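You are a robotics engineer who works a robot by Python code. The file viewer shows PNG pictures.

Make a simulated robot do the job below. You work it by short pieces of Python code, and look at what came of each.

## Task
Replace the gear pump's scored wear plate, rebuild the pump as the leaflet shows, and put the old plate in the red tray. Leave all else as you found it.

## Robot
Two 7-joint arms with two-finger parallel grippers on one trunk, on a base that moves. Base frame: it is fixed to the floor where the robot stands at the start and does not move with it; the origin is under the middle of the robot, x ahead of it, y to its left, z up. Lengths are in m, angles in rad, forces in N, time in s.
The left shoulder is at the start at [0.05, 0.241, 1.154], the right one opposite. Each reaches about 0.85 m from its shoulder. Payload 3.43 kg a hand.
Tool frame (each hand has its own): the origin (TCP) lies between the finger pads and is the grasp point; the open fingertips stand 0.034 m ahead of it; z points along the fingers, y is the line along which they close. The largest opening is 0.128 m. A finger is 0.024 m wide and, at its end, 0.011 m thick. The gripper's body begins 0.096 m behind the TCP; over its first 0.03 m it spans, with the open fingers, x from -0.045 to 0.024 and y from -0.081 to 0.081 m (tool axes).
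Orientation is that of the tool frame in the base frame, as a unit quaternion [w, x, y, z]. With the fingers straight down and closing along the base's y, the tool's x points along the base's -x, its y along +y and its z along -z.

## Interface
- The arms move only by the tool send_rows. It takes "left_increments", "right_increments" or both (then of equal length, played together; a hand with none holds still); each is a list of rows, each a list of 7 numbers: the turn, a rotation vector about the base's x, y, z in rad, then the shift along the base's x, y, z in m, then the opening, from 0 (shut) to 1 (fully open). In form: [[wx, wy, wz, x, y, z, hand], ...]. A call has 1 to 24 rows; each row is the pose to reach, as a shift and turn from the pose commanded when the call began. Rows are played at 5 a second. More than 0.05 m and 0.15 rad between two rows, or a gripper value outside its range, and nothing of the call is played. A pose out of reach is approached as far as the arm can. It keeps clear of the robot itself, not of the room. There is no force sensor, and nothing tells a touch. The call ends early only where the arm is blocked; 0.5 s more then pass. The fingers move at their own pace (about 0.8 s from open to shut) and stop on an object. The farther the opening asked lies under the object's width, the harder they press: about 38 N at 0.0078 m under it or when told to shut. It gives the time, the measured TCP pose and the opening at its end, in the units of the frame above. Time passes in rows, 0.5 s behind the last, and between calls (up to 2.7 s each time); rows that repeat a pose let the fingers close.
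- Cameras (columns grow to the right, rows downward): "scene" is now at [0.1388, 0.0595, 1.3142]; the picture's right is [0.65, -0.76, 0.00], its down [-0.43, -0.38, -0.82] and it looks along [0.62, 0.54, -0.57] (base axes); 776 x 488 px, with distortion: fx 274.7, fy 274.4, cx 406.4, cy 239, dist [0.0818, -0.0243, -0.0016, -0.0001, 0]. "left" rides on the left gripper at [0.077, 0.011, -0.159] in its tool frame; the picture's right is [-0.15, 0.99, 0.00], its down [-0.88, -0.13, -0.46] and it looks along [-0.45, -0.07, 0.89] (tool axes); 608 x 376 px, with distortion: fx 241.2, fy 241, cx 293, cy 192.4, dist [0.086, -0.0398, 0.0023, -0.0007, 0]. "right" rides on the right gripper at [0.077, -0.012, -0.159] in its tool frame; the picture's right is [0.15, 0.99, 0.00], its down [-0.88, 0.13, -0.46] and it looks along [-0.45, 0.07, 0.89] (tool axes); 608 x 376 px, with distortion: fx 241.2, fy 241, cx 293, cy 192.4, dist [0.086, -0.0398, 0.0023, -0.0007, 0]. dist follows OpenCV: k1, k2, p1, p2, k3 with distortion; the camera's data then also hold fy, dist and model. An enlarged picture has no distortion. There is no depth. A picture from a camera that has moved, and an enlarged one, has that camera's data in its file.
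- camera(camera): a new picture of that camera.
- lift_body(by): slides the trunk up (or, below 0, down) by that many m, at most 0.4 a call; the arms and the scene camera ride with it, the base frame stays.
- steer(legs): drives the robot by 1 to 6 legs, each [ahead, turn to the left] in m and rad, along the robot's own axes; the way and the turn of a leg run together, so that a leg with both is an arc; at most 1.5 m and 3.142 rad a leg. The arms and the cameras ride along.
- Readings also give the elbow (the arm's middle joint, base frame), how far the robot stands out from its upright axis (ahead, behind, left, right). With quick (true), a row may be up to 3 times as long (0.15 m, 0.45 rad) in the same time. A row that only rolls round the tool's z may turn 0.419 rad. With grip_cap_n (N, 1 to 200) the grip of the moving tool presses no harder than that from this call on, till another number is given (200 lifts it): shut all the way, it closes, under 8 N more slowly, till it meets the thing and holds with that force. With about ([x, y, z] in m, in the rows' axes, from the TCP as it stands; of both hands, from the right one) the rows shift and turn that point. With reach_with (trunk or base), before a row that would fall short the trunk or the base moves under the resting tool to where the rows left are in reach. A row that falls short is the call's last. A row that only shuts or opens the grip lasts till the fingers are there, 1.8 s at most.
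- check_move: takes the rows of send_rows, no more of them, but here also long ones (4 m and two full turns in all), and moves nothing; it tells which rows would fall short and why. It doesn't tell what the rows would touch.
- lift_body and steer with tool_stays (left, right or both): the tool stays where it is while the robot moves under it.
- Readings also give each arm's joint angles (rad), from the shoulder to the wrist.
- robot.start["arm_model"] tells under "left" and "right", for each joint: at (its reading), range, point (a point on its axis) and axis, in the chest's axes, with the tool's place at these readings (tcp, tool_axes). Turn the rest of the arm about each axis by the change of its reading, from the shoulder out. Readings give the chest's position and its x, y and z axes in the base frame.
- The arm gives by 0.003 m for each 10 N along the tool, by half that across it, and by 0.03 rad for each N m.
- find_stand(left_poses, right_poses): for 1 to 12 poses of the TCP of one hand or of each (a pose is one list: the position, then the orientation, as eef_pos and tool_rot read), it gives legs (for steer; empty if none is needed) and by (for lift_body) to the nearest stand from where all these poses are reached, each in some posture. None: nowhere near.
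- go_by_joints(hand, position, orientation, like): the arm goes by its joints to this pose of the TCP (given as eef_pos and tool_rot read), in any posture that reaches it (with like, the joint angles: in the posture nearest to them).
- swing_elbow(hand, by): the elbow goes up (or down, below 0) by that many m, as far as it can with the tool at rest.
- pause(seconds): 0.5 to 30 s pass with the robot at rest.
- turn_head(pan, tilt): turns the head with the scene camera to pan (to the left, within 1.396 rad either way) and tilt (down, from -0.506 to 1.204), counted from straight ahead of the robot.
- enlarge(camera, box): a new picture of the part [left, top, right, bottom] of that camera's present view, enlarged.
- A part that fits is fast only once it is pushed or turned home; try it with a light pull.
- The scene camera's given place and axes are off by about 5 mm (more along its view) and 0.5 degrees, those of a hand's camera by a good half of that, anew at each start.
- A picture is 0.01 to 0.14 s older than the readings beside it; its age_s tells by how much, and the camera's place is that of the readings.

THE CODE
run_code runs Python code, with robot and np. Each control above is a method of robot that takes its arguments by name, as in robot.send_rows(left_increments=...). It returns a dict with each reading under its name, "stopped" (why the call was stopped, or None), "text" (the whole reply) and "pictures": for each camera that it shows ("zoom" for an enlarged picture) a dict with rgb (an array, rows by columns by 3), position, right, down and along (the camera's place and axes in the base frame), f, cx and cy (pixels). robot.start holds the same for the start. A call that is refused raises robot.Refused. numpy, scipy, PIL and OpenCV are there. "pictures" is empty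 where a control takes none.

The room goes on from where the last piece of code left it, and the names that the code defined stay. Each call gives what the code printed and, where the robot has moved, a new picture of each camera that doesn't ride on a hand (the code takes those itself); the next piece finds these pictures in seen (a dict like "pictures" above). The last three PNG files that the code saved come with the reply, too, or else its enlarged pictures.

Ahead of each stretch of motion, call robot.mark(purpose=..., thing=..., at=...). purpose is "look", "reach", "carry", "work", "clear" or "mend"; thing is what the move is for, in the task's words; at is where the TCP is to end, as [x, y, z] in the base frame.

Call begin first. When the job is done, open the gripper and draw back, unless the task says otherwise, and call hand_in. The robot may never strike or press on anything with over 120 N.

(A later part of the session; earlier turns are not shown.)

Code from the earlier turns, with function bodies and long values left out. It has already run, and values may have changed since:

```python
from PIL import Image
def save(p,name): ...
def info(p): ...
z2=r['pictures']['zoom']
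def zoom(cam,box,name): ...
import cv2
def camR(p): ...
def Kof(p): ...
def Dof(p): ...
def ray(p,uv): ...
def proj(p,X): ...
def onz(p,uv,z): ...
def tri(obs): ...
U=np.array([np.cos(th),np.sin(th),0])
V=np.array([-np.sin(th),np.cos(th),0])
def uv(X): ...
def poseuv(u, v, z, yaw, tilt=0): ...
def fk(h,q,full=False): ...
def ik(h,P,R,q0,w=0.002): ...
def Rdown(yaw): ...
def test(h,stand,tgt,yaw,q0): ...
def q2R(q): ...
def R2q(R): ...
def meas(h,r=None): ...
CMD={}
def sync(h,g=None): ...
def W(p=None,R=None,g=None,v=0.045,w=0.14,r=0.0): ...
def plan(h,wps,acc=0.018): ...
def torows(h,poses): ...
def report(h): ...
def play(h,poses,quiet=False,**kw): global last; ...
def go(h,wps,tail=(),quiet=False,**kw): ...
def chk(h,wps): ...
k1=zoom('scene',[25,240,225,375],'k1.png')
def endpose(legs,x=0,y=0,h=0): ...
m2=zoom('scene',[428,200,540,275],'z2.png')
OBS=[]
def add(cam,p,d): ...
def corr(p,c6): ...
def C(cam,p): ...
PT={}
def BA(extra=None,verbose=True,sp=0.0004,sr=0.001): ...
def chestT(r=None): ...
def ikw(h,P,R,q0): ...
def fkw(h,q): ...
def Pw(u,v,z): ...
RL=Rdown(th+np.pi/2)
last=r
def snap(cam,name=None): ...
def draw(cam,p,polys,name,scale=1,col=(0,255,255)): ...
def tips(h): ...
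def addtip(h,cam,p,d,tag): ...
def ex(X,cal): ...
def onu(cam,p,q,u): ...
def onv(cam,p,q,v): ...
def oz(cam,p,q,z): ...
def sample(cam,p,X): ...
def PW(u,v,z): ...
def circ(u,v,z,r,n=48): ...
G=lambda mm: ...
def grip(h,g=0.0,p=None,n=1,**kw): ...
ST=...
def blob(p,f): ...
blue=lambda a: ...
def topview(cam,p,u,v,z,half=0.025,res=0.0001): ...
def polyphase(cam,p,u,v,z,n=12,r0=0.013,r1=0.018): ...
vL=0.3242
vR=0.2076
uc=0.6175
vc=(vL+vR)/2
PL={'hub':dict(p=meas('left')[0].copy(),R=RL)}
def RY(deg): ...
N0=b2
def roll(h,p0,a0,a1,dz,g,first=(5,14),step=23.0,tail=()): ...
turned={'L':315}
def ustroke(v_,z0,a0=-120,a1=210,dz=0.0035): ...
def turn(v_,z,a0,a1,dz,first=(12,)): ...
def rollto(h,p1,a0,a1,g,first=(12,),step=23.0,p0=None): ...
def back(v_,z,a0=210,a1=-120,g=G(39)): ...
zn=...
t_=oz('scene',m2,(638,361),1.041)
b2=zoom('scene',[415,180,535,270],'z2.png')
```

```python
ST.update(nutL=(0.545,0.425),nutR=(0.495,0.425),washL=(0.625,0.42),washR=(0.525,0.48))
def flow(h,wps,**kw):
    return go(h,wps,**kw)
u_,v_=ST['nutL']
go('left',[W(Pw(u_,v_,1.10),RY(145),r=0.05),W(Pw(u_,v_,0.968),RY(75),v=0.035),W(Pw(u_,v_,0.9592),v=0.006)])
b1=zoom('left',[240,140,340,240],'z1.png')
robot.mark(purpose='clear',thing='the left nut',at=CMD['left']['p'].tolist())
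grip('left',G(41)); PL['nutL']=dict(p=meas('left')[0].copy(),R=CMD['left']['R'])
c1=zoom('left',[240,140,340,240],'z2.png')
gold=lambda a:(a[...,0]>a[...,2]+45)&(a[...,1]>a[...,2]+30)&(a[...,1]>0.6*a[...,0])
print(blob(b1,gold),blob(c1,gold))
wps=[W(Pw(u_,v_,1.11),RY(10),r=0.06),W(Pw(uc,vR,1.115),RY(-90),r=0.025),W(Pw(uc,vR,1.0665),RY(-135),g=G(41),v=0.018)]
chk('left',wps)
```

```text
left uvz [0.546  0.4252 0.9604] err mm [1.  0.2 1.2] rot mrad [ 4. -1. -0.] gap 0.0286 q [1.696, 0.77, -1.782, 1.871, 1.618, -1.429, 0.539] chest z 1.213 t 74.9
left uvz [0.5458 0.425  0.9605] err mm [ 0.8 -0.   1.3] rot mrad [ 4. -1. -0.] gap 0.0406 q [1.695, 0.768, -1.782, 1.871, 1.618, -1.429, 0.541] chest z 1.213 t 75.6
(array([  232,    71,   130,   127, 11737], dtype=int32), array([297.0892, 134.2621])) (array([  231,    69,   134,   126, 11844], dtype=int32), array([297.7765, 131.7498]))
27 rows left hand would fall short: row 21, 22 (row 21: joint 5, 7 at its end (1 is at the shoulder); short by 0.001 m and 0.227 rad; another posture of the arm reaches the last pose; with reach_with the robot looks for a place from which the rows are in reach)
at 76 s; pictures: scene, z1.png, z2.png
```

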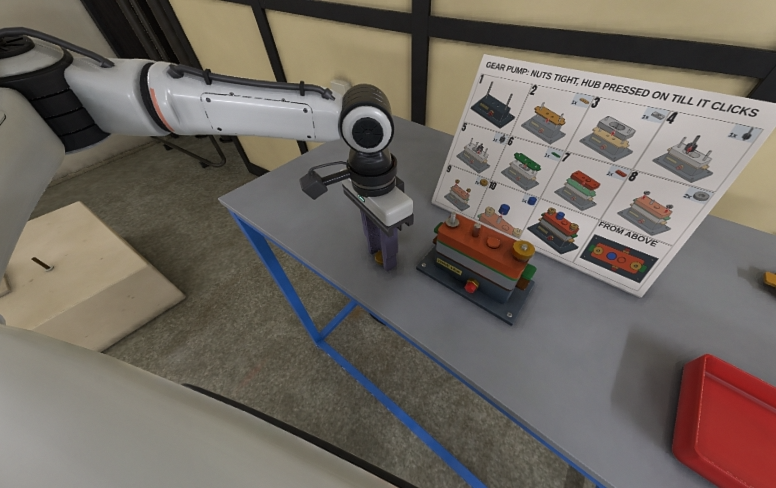

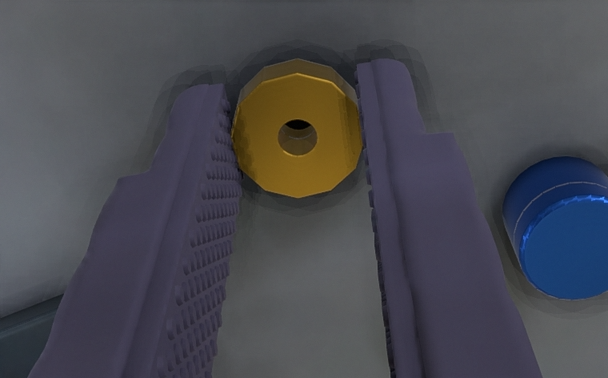

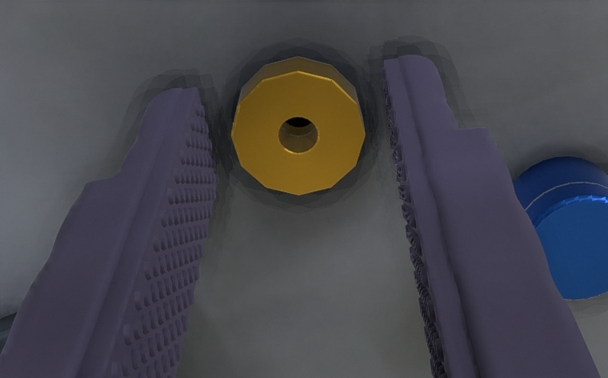

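```python
for yaw,z in [(0,1.0665),(0,1.11)]:
    print(ikw('left',Pw(uc,vR,z),RY(yaw),[1.75,0.2,-1.5,1.4,1.75,-1.7,-0.5]))
wps=[W(Pw(u_,v_,1.11),RY(15),r=0.06),W(Pw(uc,vR,1.112),RY(-75),r=0.025),W(Pw(uc,vR,1.0665),RY(-105),g=G(41),v=0.018)]
chk('left',wps)
```

```text
(array([ 1.7441,  0.0754, -1.508 ,  1.3849,  1.7274, -1.6762, -0.537 ]), np.float64(3.1202748112730726e-08))
(array([ 1.8137,  0.0588, -1.4617,  1.3299,  1.78  , -1.7452, -0.5575]), np.float64(6.914652949983442e-08))
23 rows left hand would fall short: row 23 (row 23: joint 5, 7 at its end (1 is at the shoulder); short by 0.001 m and 0.401 rad; another posture of the arm reaches the last pose; with reach_with the robot looks for a place from which the rows are in reach)
at 76 s; pictures: scene
```

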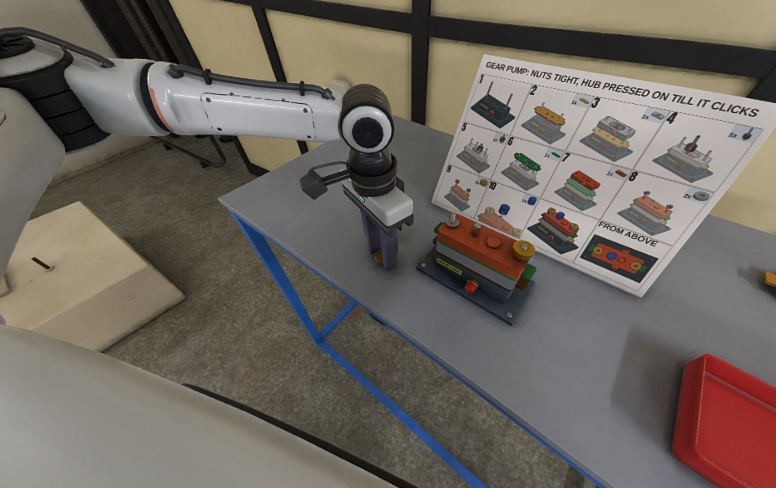

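```python
def unwrap(rows):
    prev=np.zeros(3); out=[]
    for r in rows:
        w=np.array(r[:3]); n=np.linalg.norm(w)
        if n>1e-6:
            w2=w-2*np.pi*w/n
            if np.linalg.norm(w2-prev)<np.linalg.norm(w-prev): w=w2
        prev=w; out.append([float(x) for x in w]+list(r[3:]))
    return out
def chk(h,wps):
    ps=plan(h,wps); n=len(ps)
    if n>24: ps=[ps[int(round(i))] for i in np.linspace(0,n-1,24)]
    r=robot.check_move(**{h+'_increments':unwrap(torows(h,ps))}); print(n,'rows',r['text']); return 'every row is in reach' in r['text']
wps=[W(Pw(u_,v_,1.11),RY(10),r=0.06,w=0.148),W(Pw(uc,vR,1.112),RY(-95),r=0.025,w=0.148),W(Pw(uc,vR,1.0665),RY(-135),g=G(41),v=0.018,w=0.148)]
if chk('left',wps):
    robot.mark(purpose='reach',thing='the right nut',at=Pw(uc,vR,1.0665).tolist())
    r=go('left',wps); print([l for l in r['text'].split('\n') if 'allow' in l])
    b1=zoom('left',[220,110,390,250],'z1.png'); b2=zoom('scene',[435,190,555,280],'z2.png')
```

```text
26 rows every row is in reach
left uvz [0.6184 0.2081 1.0657] err mm [ 0.9  0.5 -0.8] rot mrad [ 4. -2. -3.] gap 0.0406 q [1.721, 0.073, -1.475, 1.386, 1.698, -1.703, -2.892] chest z 1.2123 t 81.8
["left joints allow a turn about the tool's z of: [0.0, -6.283]"]
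at 82 s; pictures: scene, z1.png, z2.png
```

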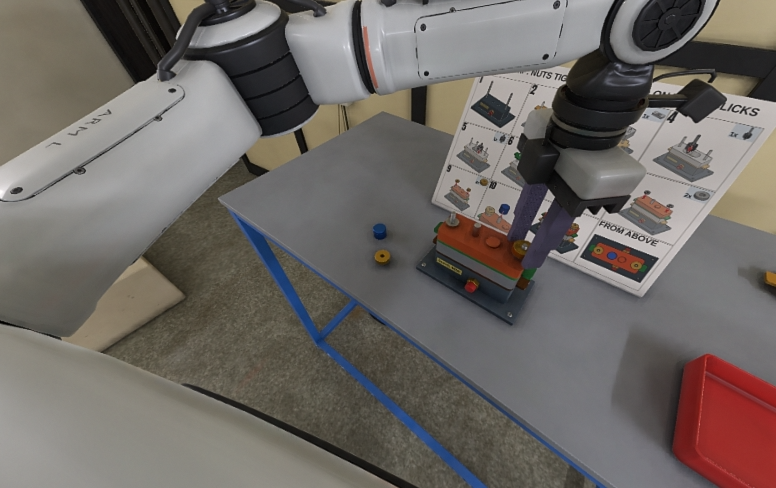

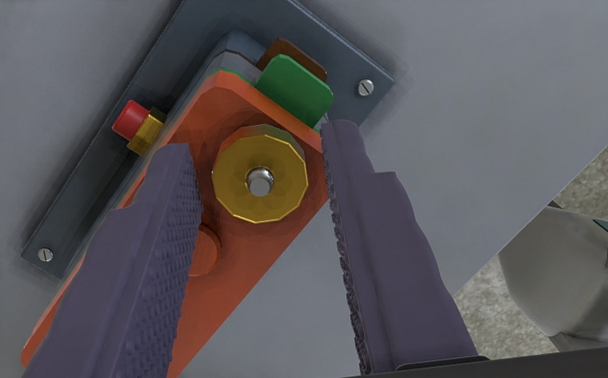

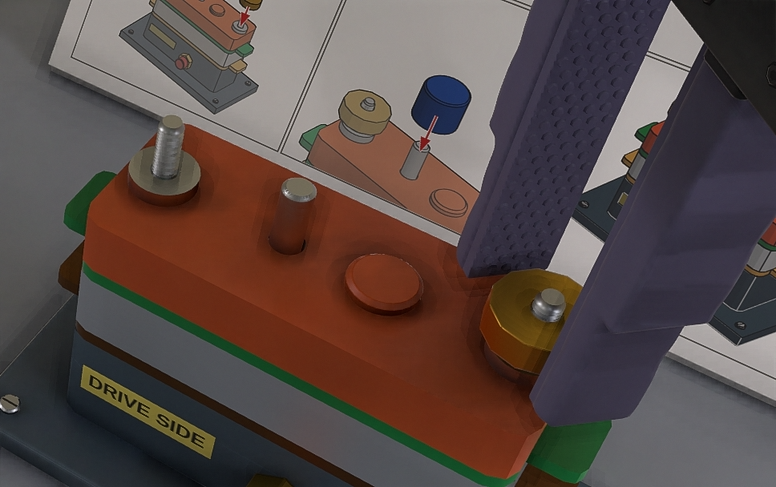

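```python
add('left',b1,dict(stR=(260,185.5),sNR=(366,87.5),sFL=(45.5,255)))
robot.mark(purpose='work',thing='unscrew the right nut',at=Pw(uc,vR,1.075).tolist())
zn=1.0665
turn(vR,zn,-135,195,0.0015,first=(4,10,20)); turned['R']=330; zn+=0.00115
b1=zoom('left',[240,140,340,240],'z1.png')
for k in range(4):
    back(vR,zn,195,-135); d=turn(vR,zn,-135,195,0.002 if k<2 else 0.005); turned['R']+=330; zn+=0.00115
    if k>=2 and (d>0.0026 or meas('left')[0][2]-CMD['left']['p'][2]>-0.0015): break
b1=zoom('left',[240,140,340,240],'z2.png'); print(turned)
b2=zoom('scene',[435,190,555,280],'z3.png')
```

```text
left uvz [0.6178 0.2073 1.0672] err mm [ 0.3 -0.3 -0.8] rot mrad [-3. -3.  3.] gap 0.0287 q [2.023, 0.047, -1.866, 1.389, 2.07, -1.407, 2.78] chest z 1.2125 t 86.1
rise mm 1.5
left uvz [0.6184 0.2081 1.0692] err mm [ 0.9  0.5 -0.5] rot mrad [ 0.  0. -1.] gap 0.0272 q [2.007, 0.051, -1.843, 1.386, 2.049, -1.428, 2.784] chest z 1.2123 t 94.3
rise mm 2.0
left uvz [0.6186 0.2078 1.0696] err mm [ 1.1  0.2 -1.2] rot mrad [-2.  4. -1.] gap 0.0284 q [2.007, 0.047, -1.845, 1.382, 2.053, -1.429, 2.779] chest z 1.2134 t 102.5
rise mm 2.2
left uvz [0.6176 0.2077 1.0702] err mm [ 0.1  0.1 -4.7] rot mrad [-3. -0.  3.] gap 0.0287 q [2.004, 0.052, -1.834, 1.386, 2.044, -1.435, 2.789] chest z 1.2131 t 110.4
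rise mm 0.7
left uvz [0.617  0.2067 1.0769] err mm [-0.5 -0.9  0.8] rot mrad [3. 0. 2.] gap 0.027 q [2.0, 0.047, -1.815, 1.37, 2.039, -1.459, 2.787] chest z 1.2123 t 118.6
rise mm 6.4
{'L': 1635, 'R': 1650}
at 119 s; pictures: scene, z1.png, z2.png, z3.png
```

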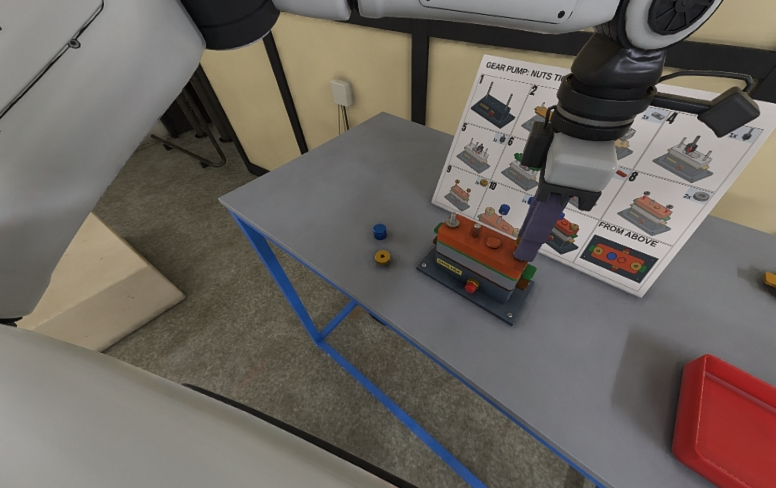

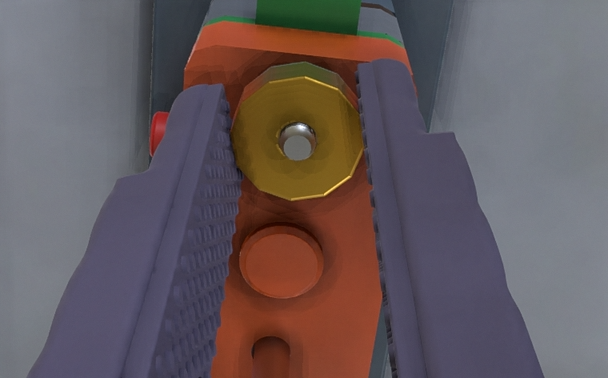

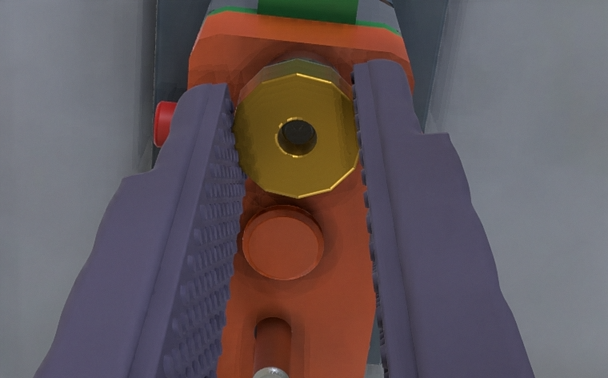

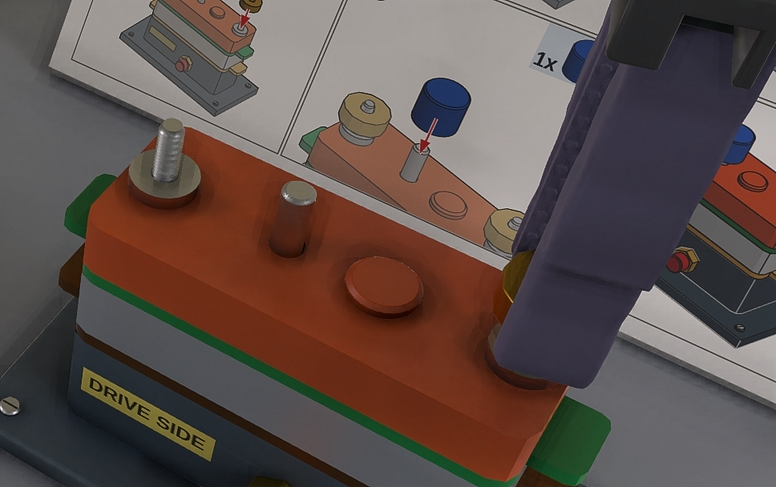

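```python
u_,v_=ST['nutR']
robot.mark(purpose='carry',thing='the right nut, to the table',at=Pw(u_,v_,0.9585).tolist())
go('left',[W(Pw(uc,vR,1.098),v=0.009),W(Pw(uc-0.01,vR+0.01,1.112),RY(188),r=0.01),W(Pw(u_,v_,1.09),RY(125),r=0.06),W(Pw(u_,v_,0.968),RY(75),v=0.035),W(Pw(u_,v_,0.9585),v=0.006)])
b1=zoom('left',[240,140,340,240],'z1.png')
robot.mark(purpose='clear',thing='the right nut',at=CMD['left']['p'].tolist())
grip('left',G(41),quiet=True); PL['nutR']=dict(p=meas('left')[0].copy(),R=CMD['left']['R'])
c1=zoom('left',[240,140,340,240],'z1.png'); print(blob(b1,gold),blob(c1,gold))
robot.mark(purpose='reach',thing='the left washer',at=Pw(uc,vL,1.056).tolist())
go('left',[W(Pw(u_,v_,1.105),RY(40),r=0.06),W(Pw(uc,vL,1.105),RY(0),r=0.02),W(Pw(uc,vL,1.066),g=G(34),v=0.02),W(Pw(uc,vL,1.0562),v=0.006)])
b1=zoom('left',[240,125,360,225],'z2.png'); b2=zoom('scene',[425,190,545,280],'z3.png')
```

```text
left uvz [0.493  0.4251 0.9575] err mm [-2.   0.1 -1. ] rot mrad [0. 0. 2.] gap 0.027 q [1.721, 0.89, -1.817, 2.079, 1.592, -1.414, 0.623] chest z 1.2146 t 123.0
(array([  233,    72,   126,   127, 11380], dtype=int32), array([296.9262, 134.7052])) (array([  230,    70,   135,   128, 12238], dtype=int32), array([297.1676, 134.3911]))
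left uvz [0.6185 0.3254 1.0561] err mm [ 1.   1.2 -0.1] rot mrad [-1.  4.  2.] gap 0.0349 q [1.787, 0.377, -1.618, 1.515, 1.772, -1.616, -0.719] chest z 1.2121 t 127.2
at 127 s; pictures: scene, z1.png, z2.png, z3.png
```

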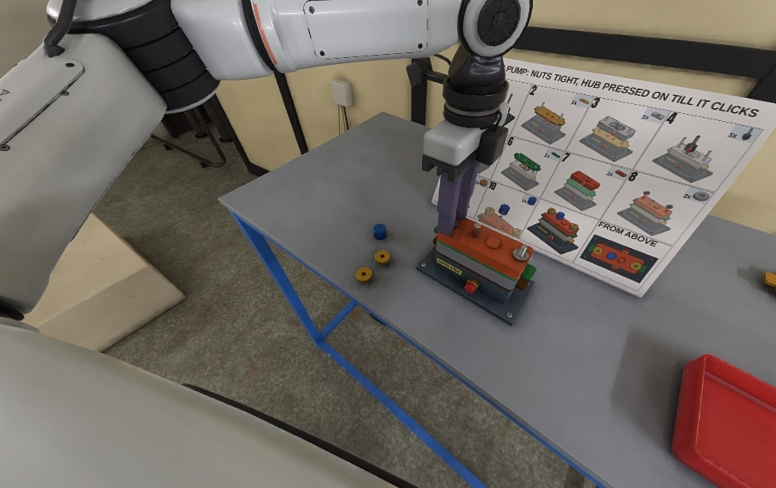

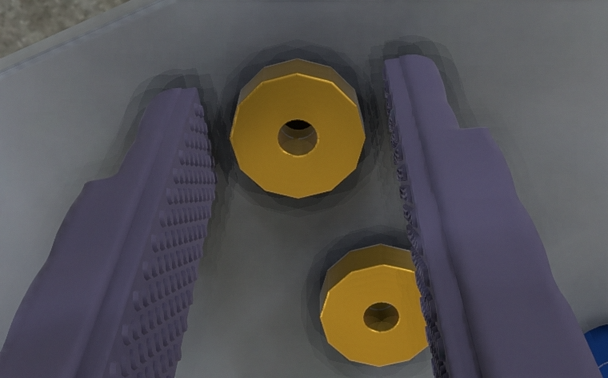

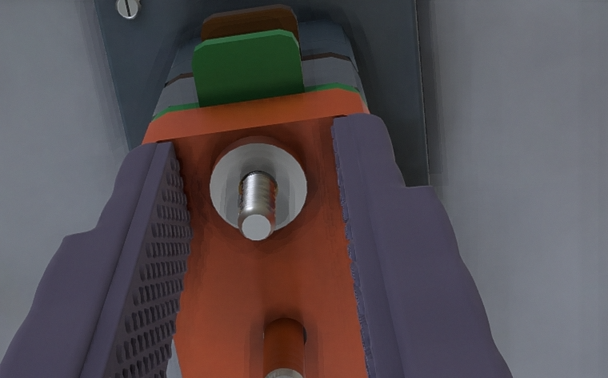

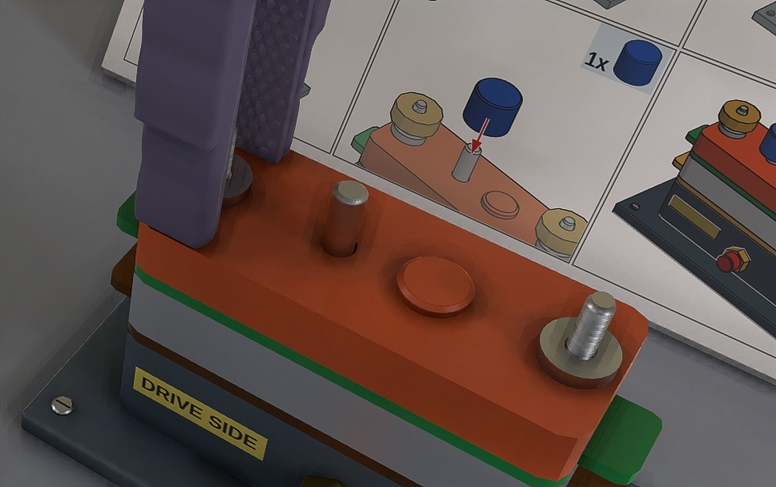

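```python
add('left',b1,dict(stL=(256,228)))
u_,v_=ST['washL']
robot.mark(purpose='carry',thing='the left washer, to the table',at=Pw(u_,v_,0.952).tolist())
grip('left',0.0,p=CMD['left']['p']-0.0005*U-0.0005*V); wg=meas('left')[0]
go('left',[W(Pw(uc,vL,1.092),v=0.009)])
b1=zoom('left',[240,125,360,225],'z2.png'); b2=zoom('scene',[425,190,545,280],'z3.png')
```

```text
left uvz [0.6166 0.3241 1.0568] err mm [-0.4  0.4  0.6] rot mrad [-1.  4.  2.] gap 0.0207 q [1.787, 0.377, -1.618, 1.52, 1.772, -1.616, -0.716] chest z 1.2121 t 128.2
left uvz [0.6179 0.3236 1.0923] err mm [ 0.4 -0.6  0.3] rot mrad [-1.  4.  2.] gap 0.0207 q [1.854, 0.363, -1.599, 1.48, 1.831, -1.669, -0.733] chest z 1.2119 t 129.6
at 130 s; pictures: scene, z2.png, z3.png
```

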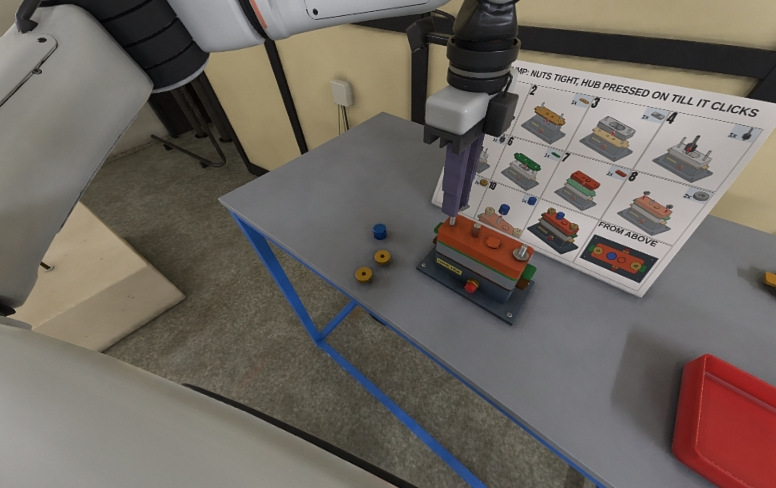

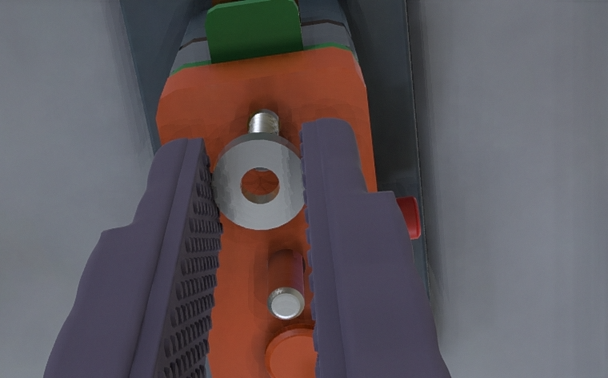

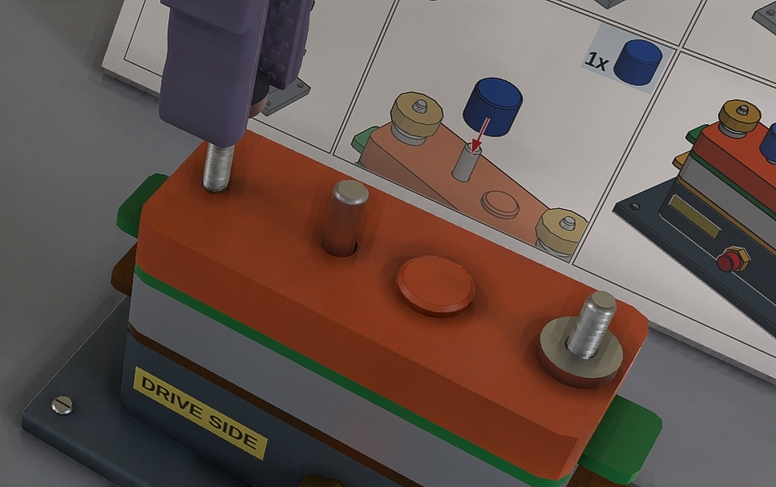

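```python
WH=b1
go('left',[W(Pw(u_,v_,1.09),r=0.05),W(Pw(u_,v_,0.962),v=0.035),W(Pw(u_,v_,0.9528),v=0.006)])
b1=zoom('left',[240,125,360,225],'z1.png')
robot.mark(purpose='clear',thing='the left washer',at=CMD['left']['p'].tolist())
grip('left',G(34),quiet=True); PL['washL']=dict(p=meas('left')[0].copy(),R=RL)
c1=zoom('left',[240,125,360,225],'z2.png')
robot.mark(purpose='reach',thing='the right washer',at=Pw(uc,vR,1.056).tolist())
go('left',[W(Pw(u_,v_,1.11),r=0.05),W(Pw(uc,vR,1.105),r=0.02),W(Pw(uc,vR,1.066),g=G(34),v=0.02),W(Pw(uc,vR,1.0562),v=0.006)])
b1=zoom('left',[240,125,360,225],'z3.png')
```

```text
left uvz [0.6237 0.4199 0.9525] err mm [-1.3 -0.1 -0.3] rot mrad [-1.  4.  2.] gap 0.0207 q [1.618, 0.564, -1.723, 1.508, 1.621, -1.45, -0.92] chest z 1.2143 t 131.7
left uvz [0.6187 0.2066 1.0564] err mm [ 1.2 -1.   0.2] rot mrad [-1.  4.  2.] gap 0.0338 q [1.799, 0.073, -1.616, 1.389, 1.801, -1.585, -0.546] chest z 1.2144 t 135.4
at 135 s; pictures: scene, z1.png, z2.png, z3.png
```

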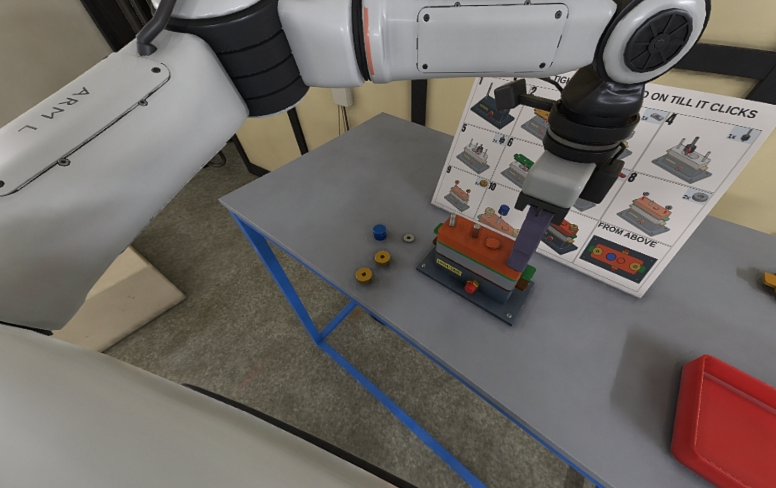

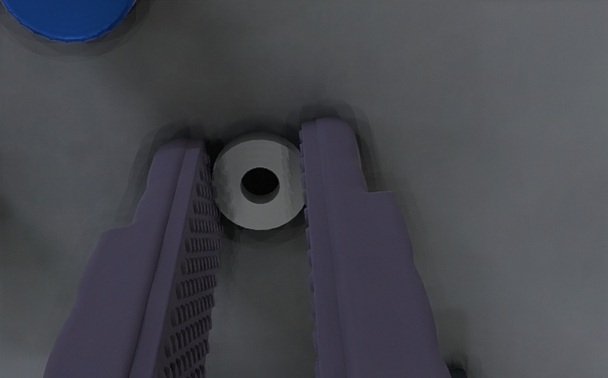

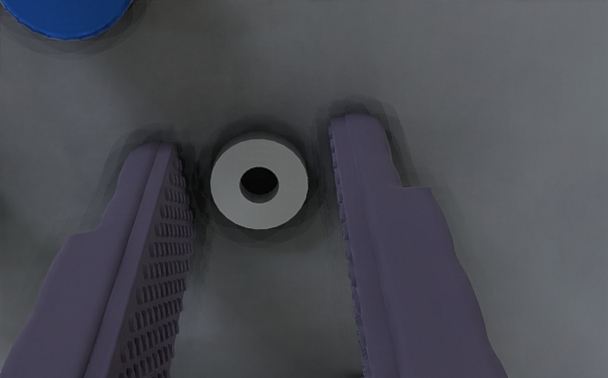

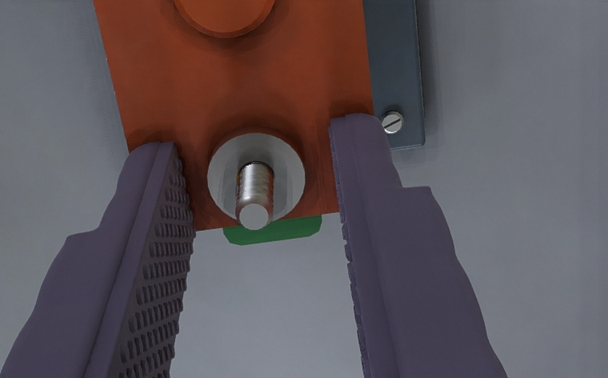

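```python
add('left',b1,dict(stR=(253.5,216),sFR=(393,122.5)))
u_,v_=ST['washR']
robot.mark(purpose='carry',thing='the right washer, to the table',at=Pw(u_,v_,0.952).tolist())
grip('left',0.0,p=CMD['left']['p']-0.0005*U+0.0008*V)
go('left',[W(Pw(uc,vR,1.092),v=0.009)],quiet=True)
b1=zoom('left',[240,125,360,225],'z1.png'); print(last['left_finger_gap'])
assert 0.019<last['left_finger_gap']<0.023
go('left',[W(Pw(uc-0.02,vR+0.04,1.105),r=0.02),W(Pw(u_,v_,1.09),r=0.06),W(Pw(u_,v_,0.962),v=0.035),W(Pw(u_,v_,0.9526),v=0.006)])
robot.mark(purpose='clear',thing='the right washer',at=CMD['left']['p'].tolist())
grip('left',G(34),quiet=True); PL['washR']=dict(p=meas('left')[0].copy(),R=RL)
c1=zoom('left',[240,125,360,225],'z1.png')
robot.mark(purpose='reach',thing='the cover',at=Pw(uc,vc,1.039).tolist())
go('left',[W(Pw(u_,v_,1.11),r=0.05),W(Pw(uc,vc,1.105),g=G(72),r=0.025),W(Pw(uc,vc,1.039),v=0.02)])
b1=zoom('left',[205,85,405,245],'z2.png'); b2=zoom('scene',[425,200,545,290],'z3.png')
```

```text
left uvz [0.6186 0.2086 1.0573] err mm [1.6 0.2 1.1] rot mrad [-1.  2.  2.] gap 0.0209 q [1.798, 0.079, -1.616, 1.393, 1.801, -1.585, -0.546] chest z 1.2144 t 136.4
0.0209
left uvz [0.5268 0.4813 0.9524] err mm [ 1.8  1.3 -0.2] rot mrad [-1.  2.  2.] gap 0.0209 q [1.623, 0.935, -1.723, 1.888, 1.567, -1.459, -0.908] chest z 1.2149 t 140.9
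left uvz [0.6161 0.2641 1.0394] err mm [-1.4 -1.8  0.4] rot mrad [-2. -1. -0.] gap 0.0718 q [1.761, 0.243, -1.63, 1.503, 1.758, -1.567, -0.606] chest z 1.215 t 144.7
at 145 s; pictures: scene, z1.png, z2.png, z3.png
```

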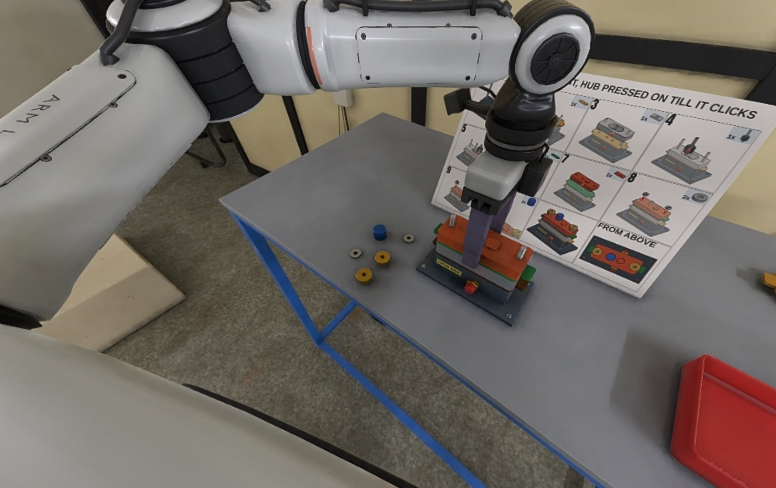

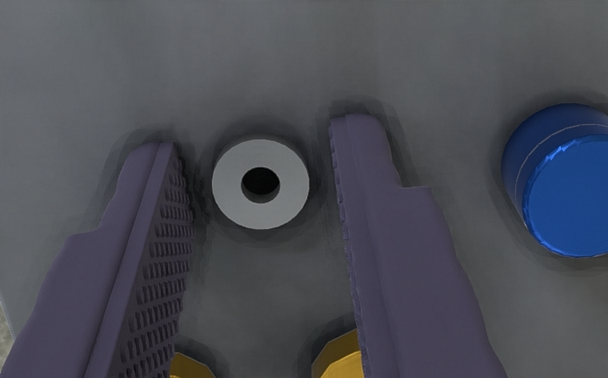

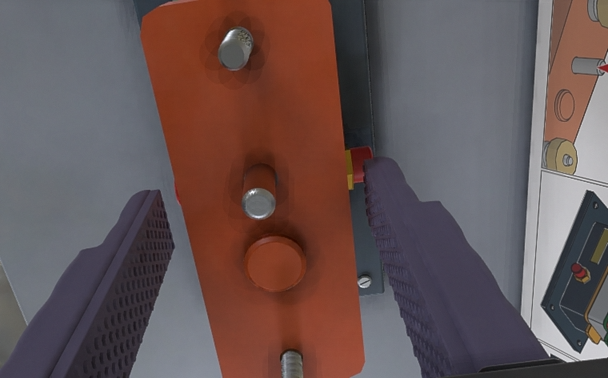

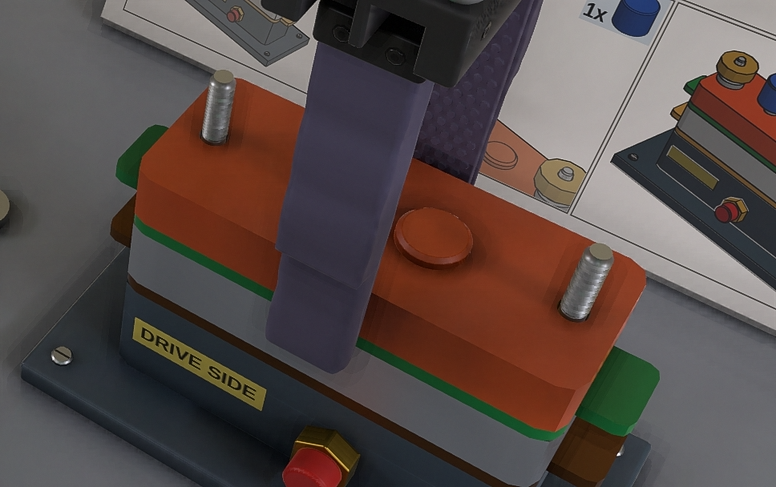

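```python
for n,q in dict(stL=(232.5,56),shD=(259.5,204),boss=(276,268),sFR=(364,282)).items(): print(n,oz('left',b1,q,PT[n][2]),uv(PT[n]))
add('left',b1,dict(stL=(232.5,56),shD=(259.5,204),boss=(276,268),sFR=(364,282)))
add('scene',b2,dict(stL=(223.5,75.5),stR=(601,251),sNL=(61.5,355),boss=(434,235)))
BA(ex,sp=0.0005,sr=0.0015)
```

```text
stL [0.6164 0.3237 1.0456] [0.6173 0.3244 1.0456]
shD [0.6167 0.2813 1.0437] [0.6171 0.2815 1.0437]
boss [0.6168 0.2486 1.0242] [0.6174 0.2507 1.0242]
sFR [0.6557 0.1812 0.9291] [0.6566 0.1824 0.9291]
scene [  0.4   5.5   4.5 -19.3   8.1   0.2] sd [1.  1.1 0.8 2.1 2.  1.4]
left [ 3.5 -1.5 -2.1  1.9 -1.7 -2. ] sd [0.4 0.4 0.7 1.4 1.3 1.8]
right [-1.1  1.2 -0.4  0.4  0.9 -2.6] sd [1.7 1.7 2.3 3.1 3.  3.4]
boss [0.6172 0.2504 1.024 ] sd [0.3 0.3 0.6]
cap [0.5731 0.2536 0.9447] sd [0.6 0.4 0.9]
hubT [0.6176 0.2811 1.0496] sd [0.3 0.3 0.7]
sFL [0.6562 0.3499 0.9289] sd [0.3 0.3 0.7]
sFR [0.6565 0.1821 0.9289] sd [0.3 0.3 0.7]
sNL [0.5782 0.3498 0.9289] sd [0.3 0.3 0.7]
sNR [0.5786 0.1819 0.9289] sd [0.3 0.3 0.7]
shD [0.617  0.2815 1.0433] sd [0.3 0.3 0.7]
stL [0.6172 0.324  1.0454] sd [0.2 0.2 0.6]
stR [0.6176 0.2078 1.0454] sd [0.3 0.3 0.6]
tipa-1-1 [0.5208 0.3228 1.117 ] sd [0.3 0.3 0.4]
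tipa-11 [0.6494 0.3234 1.1167] sd [0.3 0.3 0.3]
tipa1-1 [0.5214 0.3468 1.1169] sd [0.3 0.3 0.4]
tipa11 [0.6493 0.3469 1.1168] sd [0.3 0.3 0.3]
tipb-1-1 [0.5938 0.2699 1.0313] sd [0.3 0.4 0.4]
tipb1-1 [0.5936 0.2931 1.0316] sd [0.3 0.3 0.4]
tipb11 [0.6397 0.2932 1.0315] sd [0.4 0.3 0.4]
rms px 18.44 [('left', 'sNL', np.int64(61), np.float64(161.5)), ('scene', 'hubT', np.int64(33), np.float64(2.9)), ('scene', 'hubT', np.int64(32), np.float64(2.8)), ('left', 'boss', np.int64(71), np.float64(2.5))]
at 145 s; pictures: none, as the robot has not moved
```

```python
OBS.pop(61); BA(ex,sp=0.0005,sr=0.0015,verbose=False)
uc=0.6174; vL=0.3241; vR=0.2078; vc=(vL+vR)/2; vD=vc+0.0155; vI=vc-0.0155
print([uv(PT[n]) for n in ('stL','stR','shD')])
u_,v_=ST['cover']
robot.mark(purpose='carry',thing='the cover, to the table',at=Pw(u_,v_,0.955).tolist())
grip('left',0.0,p=Pw(uc+0.0004,vc+0.0006,1.039)); cg=meas('left')
CV0=zoom('left',[205,85,405,245],'z1.png')
go('left',[W(Pw(uc,vc,1.06),v=0.007),W(Pw(uc,vc,1.10),v=0.011)])
CV1=zoom('left',[205,85,405,245],'z2.png'); b2=zoom('scene',[425,190,545,290],'z3.png')
```

```text
[array([0.6172, 0.324 , 1.0453]), array([0.6175, 0.2078, 1.0453]), array([0.6171, 0.2815, 1.0431])]
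left uvz [0.6173 0.2668 1.0393] err mm [-0.5  0.2  0.3] rot mrad [-2. -1. -0.] gap 0.0555 q [1.761, 0.244, -1.63, 1.501, 1.756, -1.567, -0.609] chest z 1.2149 t 145.7
left uvz [0.6177 0.2663 1.0989] err mm [ 0.3  0.4 -1.1] rot mrad [-2. -1. -0.] gap 0.0555 q [1.864, 0.223, -1.578, 1.429, 1.848, -1.663, -0.641] chest z 1.2117 t 147.6
at 148 s; pictures: scene, z1.png, z2.png, z3.png
```

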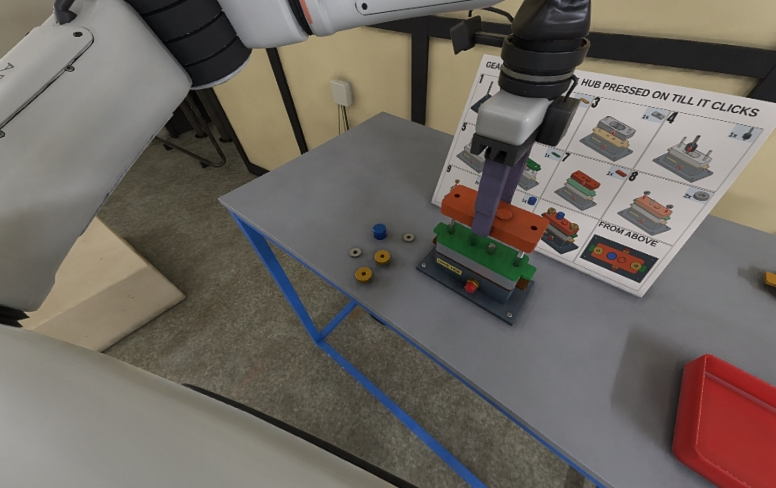

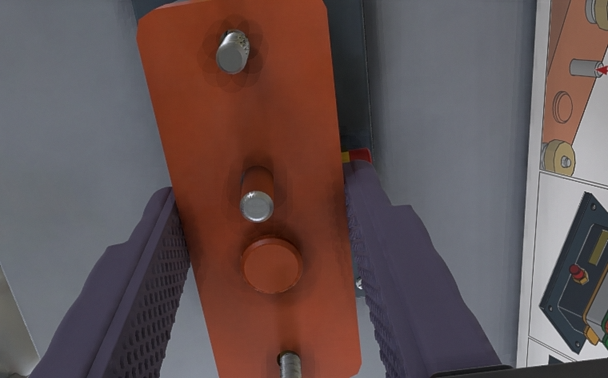

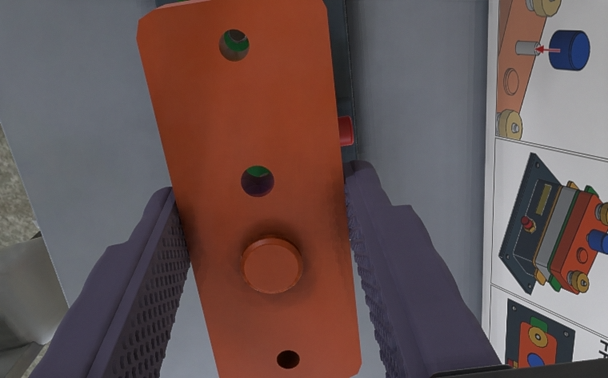

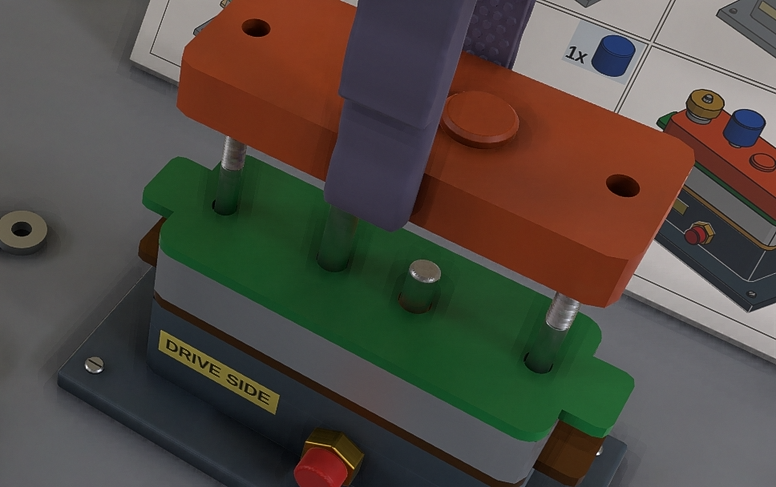

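```python
print('idler top',onu('scene',b2,(425,270),uc))
go('left',[W(Pw(u_,v_,1.10),r=0.07),W(Pw(u_,v_,0.966),v=0.03),W(Pw(u_,v_,0.9553),v=0.006)])
robot.mark(purpose='clear',thing='the cover',at=CMD['left']['p'].tolist())
grip('left',G(72),quiet=True); PL['cover']=dict(p=meas('left')[0].copy(),R=RL)
CV2=zoom('left',[205,85,405,245],'z1.png'); CV2s=zoom('scene',[290,160,400,240],'k1.png')
robot.mark(purpose='reach',thing='the gasket',at=Pw(uc,vc,1.0312).tolist())
go('left',[W(Pw(u_,v_,1.11),r=0.07),W(Pw(uc,vc,1.105),r=0.025),W(Pw(uc,vc,1.041),g=G(66),v=0.02),W(Pw(uc,vc,1.0314),v=0.006)])
b1=zoom('left',[205,85,405,245],'z2.png'); b2=zoom('scene',[425,200,545,290],'k2.png')
draw('scene',b2,tips('left')+[PW(uc-0.028,np.array([0.22,0.31]),z) for z in (0.996,1.001)],'z3.png',2)
```

```text
idler top [0.6174 0.2511 1.0159]
left uvz [0.5999 0.6045 0.9553] err mm [-0.1 -0.5  0. ] rot mrad [ 0.  3. -0.] gap 0.0555 q [1.592, 0.855, -1.682, 1.325, 1.607, -1.482, -1.393] chest z 1.2155 t 150.8
left uvz [0.6171 0.2647 1.0324] err mm [-0.3 -1.3  1. ] rot mrad [ 3.  3. -6.] gap 0.0667 q [1.763, 0.236, -1.651, 1.496, 1.758, -1.553, -0.613] chest z 1.214 t 155.4
at 155 s; pictures: scene, z2.png, k2.png, z3.png
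```

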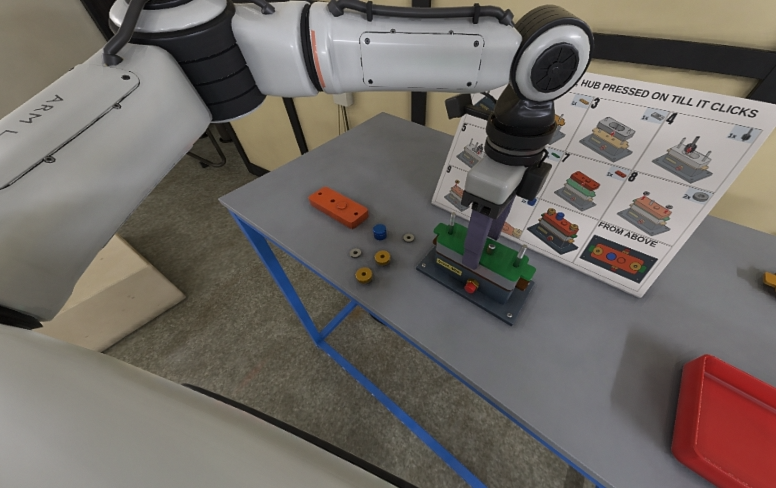

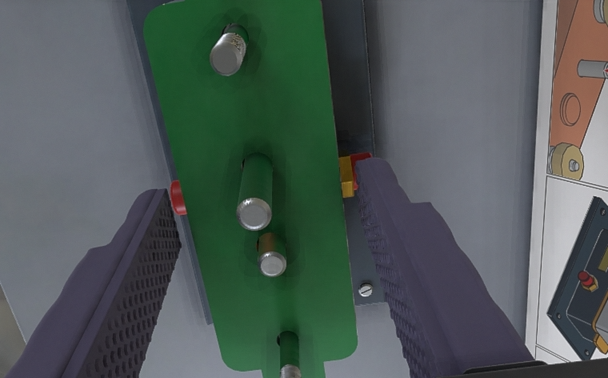

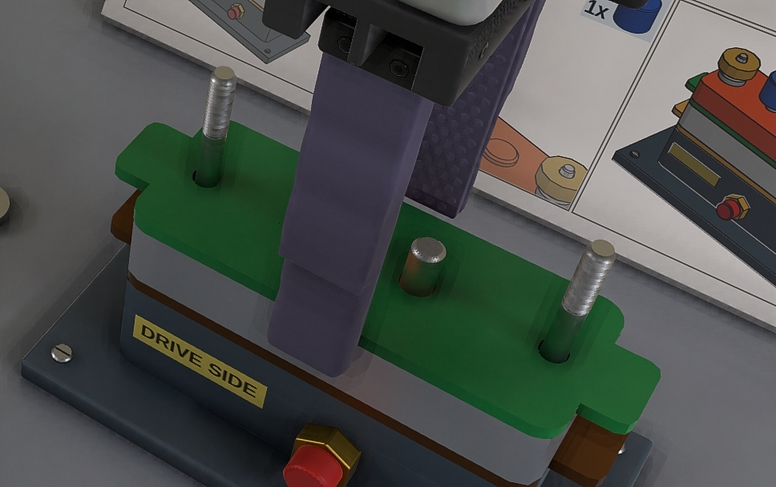

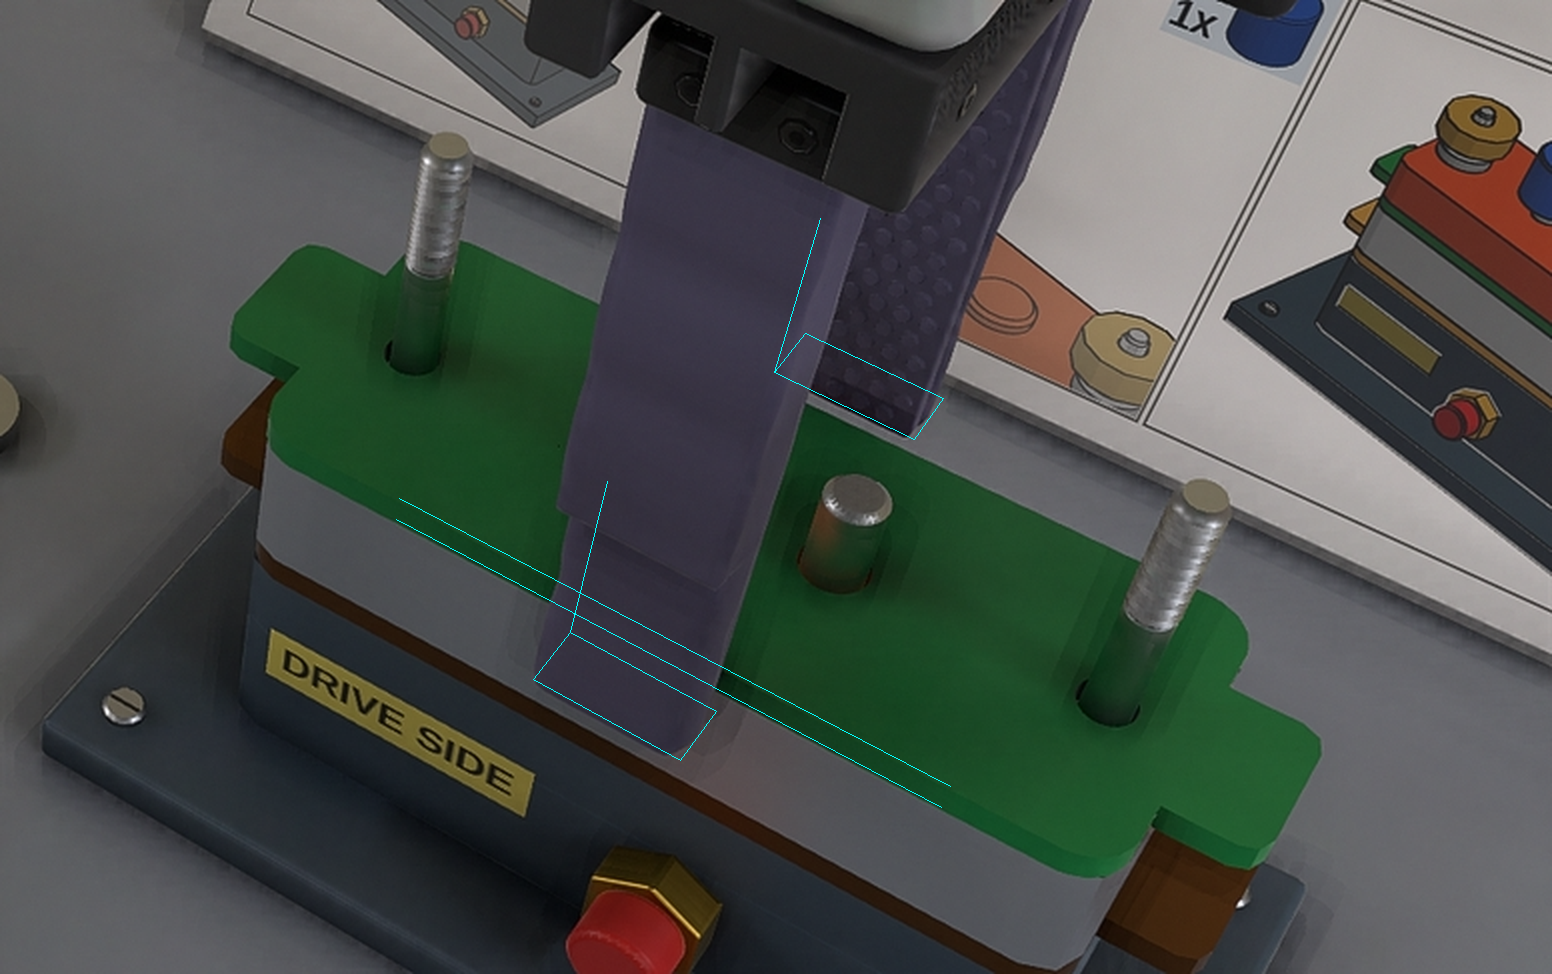

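```python
add('left',b1,dict(stL=(226,60.5),shD=(254,214),shI=(273,263.5),sFR=(366,289.5)))
add('scene',b2,dict(stL=(223.5,73),stR=(602,247.5),sNL=(61.5,352.5),shI=(428.5,248)))
u_,v_=ST['gasket']
robot.mark(purpose='carry',thing='the gasket, to the table',at=Pw(u_,v_,0.952).tolist())
p=Pw(uc,vc+0.0005,1.0302)
play('left',[(p,RL,G(66)),(p,RL,0.0)]); gg=meas('left')
GK0=zoom('left',[205,85,405,245],'z1.png')
go('left',[W(Pw(uc,vc+0.0003,1.045),v=0.006)])
b1=zoom('left',[205,85,405,245],'z2.png'); b2=zoom('scene',[425,200,545,290],'z3.png')
```

```text
left uvz [0.6176 0.2662 1.03  ] err mm [ 0.2 -0.2 -0.2] rot mrad [ 2.  1. -0.] gap 0.0554 q [1.759, 0.237, -1.651, 1.497, 1.754, -1.553, -0.611] chest z 1.214 t 156.6
left uvz [0.6171 0.2663 1.0449] err mm [-0.3  0.1 -0.1] rot mrad [ 2.  1. -0.] gap 0.0554 q [1.778, 0.234, -1.632, 1.485, 1.772, -1.581, -0.616] chest z 1.214 t 157.5
at 158 s; pictures: scene, z1.png, z2.png, z3.png
```

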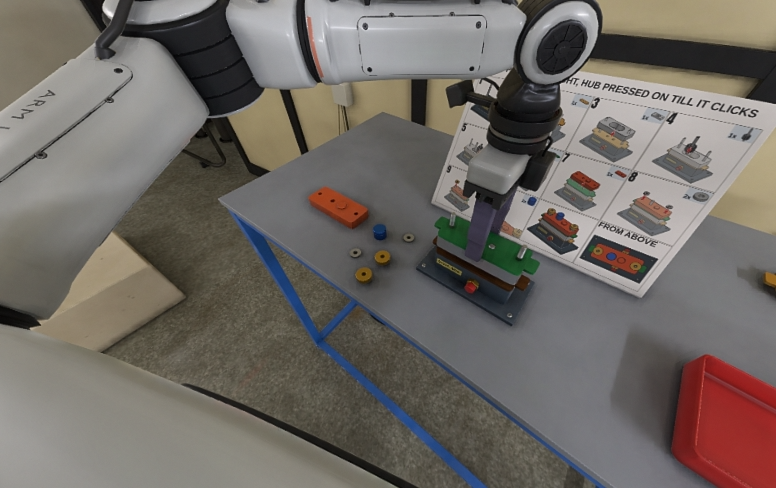

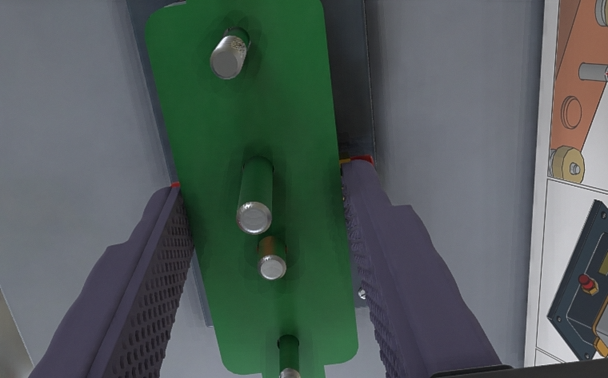

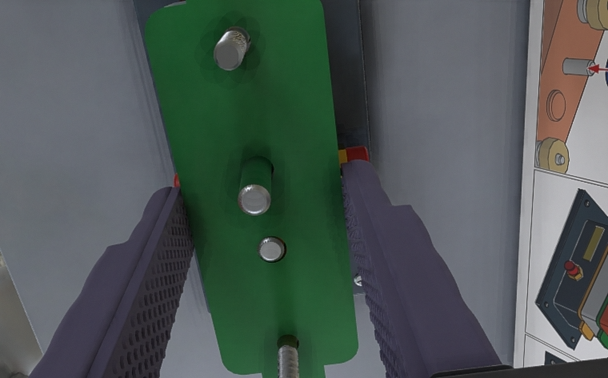

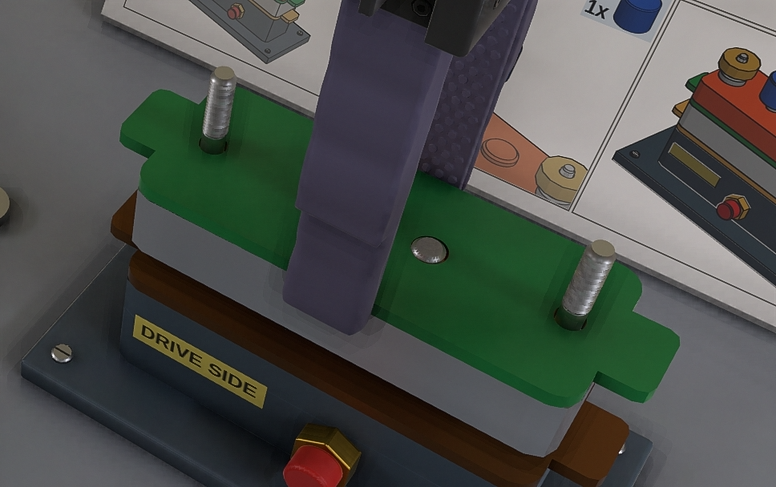

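```python
robot.mark(purpose='mend',thing='the gasket: set the housing back and grip the gasket alone',at=Pw(uc,vc,1.032).tolist())
go('left',[W(Pw(uc,vc+0.0003,1.0304),v=0.006)],tail=[G(62)])
p=Pw(uc,vc+0.0003,1.0322)
play('left',[(p,RL,G(62)),(p,RL,0.0)]); gg=meas('left')
GK0=zoom('left',[205,85,405,245],'z1.png')
robot.mark(purpose='carry',thing='the gasket, to the table',at=Pw(u_,v_,0.953).tolist())
go('left',[W(Pw(uc,vc+0.0003,1.043),v=0.006)])
b1=zoom('left',[205,85,405,245],'z2.png'); b2=zoom('scene',[425,200,545,290],'z3.png')
```

```text
left uvz [0.6171 0.2665 1.03  ] err mm [-0.3  0.3 -0.4] rot mrad [-2. -1. -0.] gap 0.0616 q [1.766, 0.239, -1.662, 1.497, 1.765, -1.541, -0.616] chest z 1.2141 t 158.8
left uvz [0.6182 0.2653 1.0329] err mm [ 0.8 -1.   0.7] rot mrad [-2. -1. -0.] gap 0.0548 q [1.77, 0.237, -1.656, 1.494, 1.766, -1.546, -0.616] chest z 1.214 t 160.1
left uvz [0.6177 0.2662 1.0426] err mm [ 0.3 -0.  -0.4] rot mrad [-2. -1. -0.] gap 0.0548 q [1.782, 0.237, -1.644, 1.487, 1.778, -1.564, -0.618] chest z 1.214 t 160.8
at 161 s; pictures: scene, z1.png, z2.png, z3.png
```

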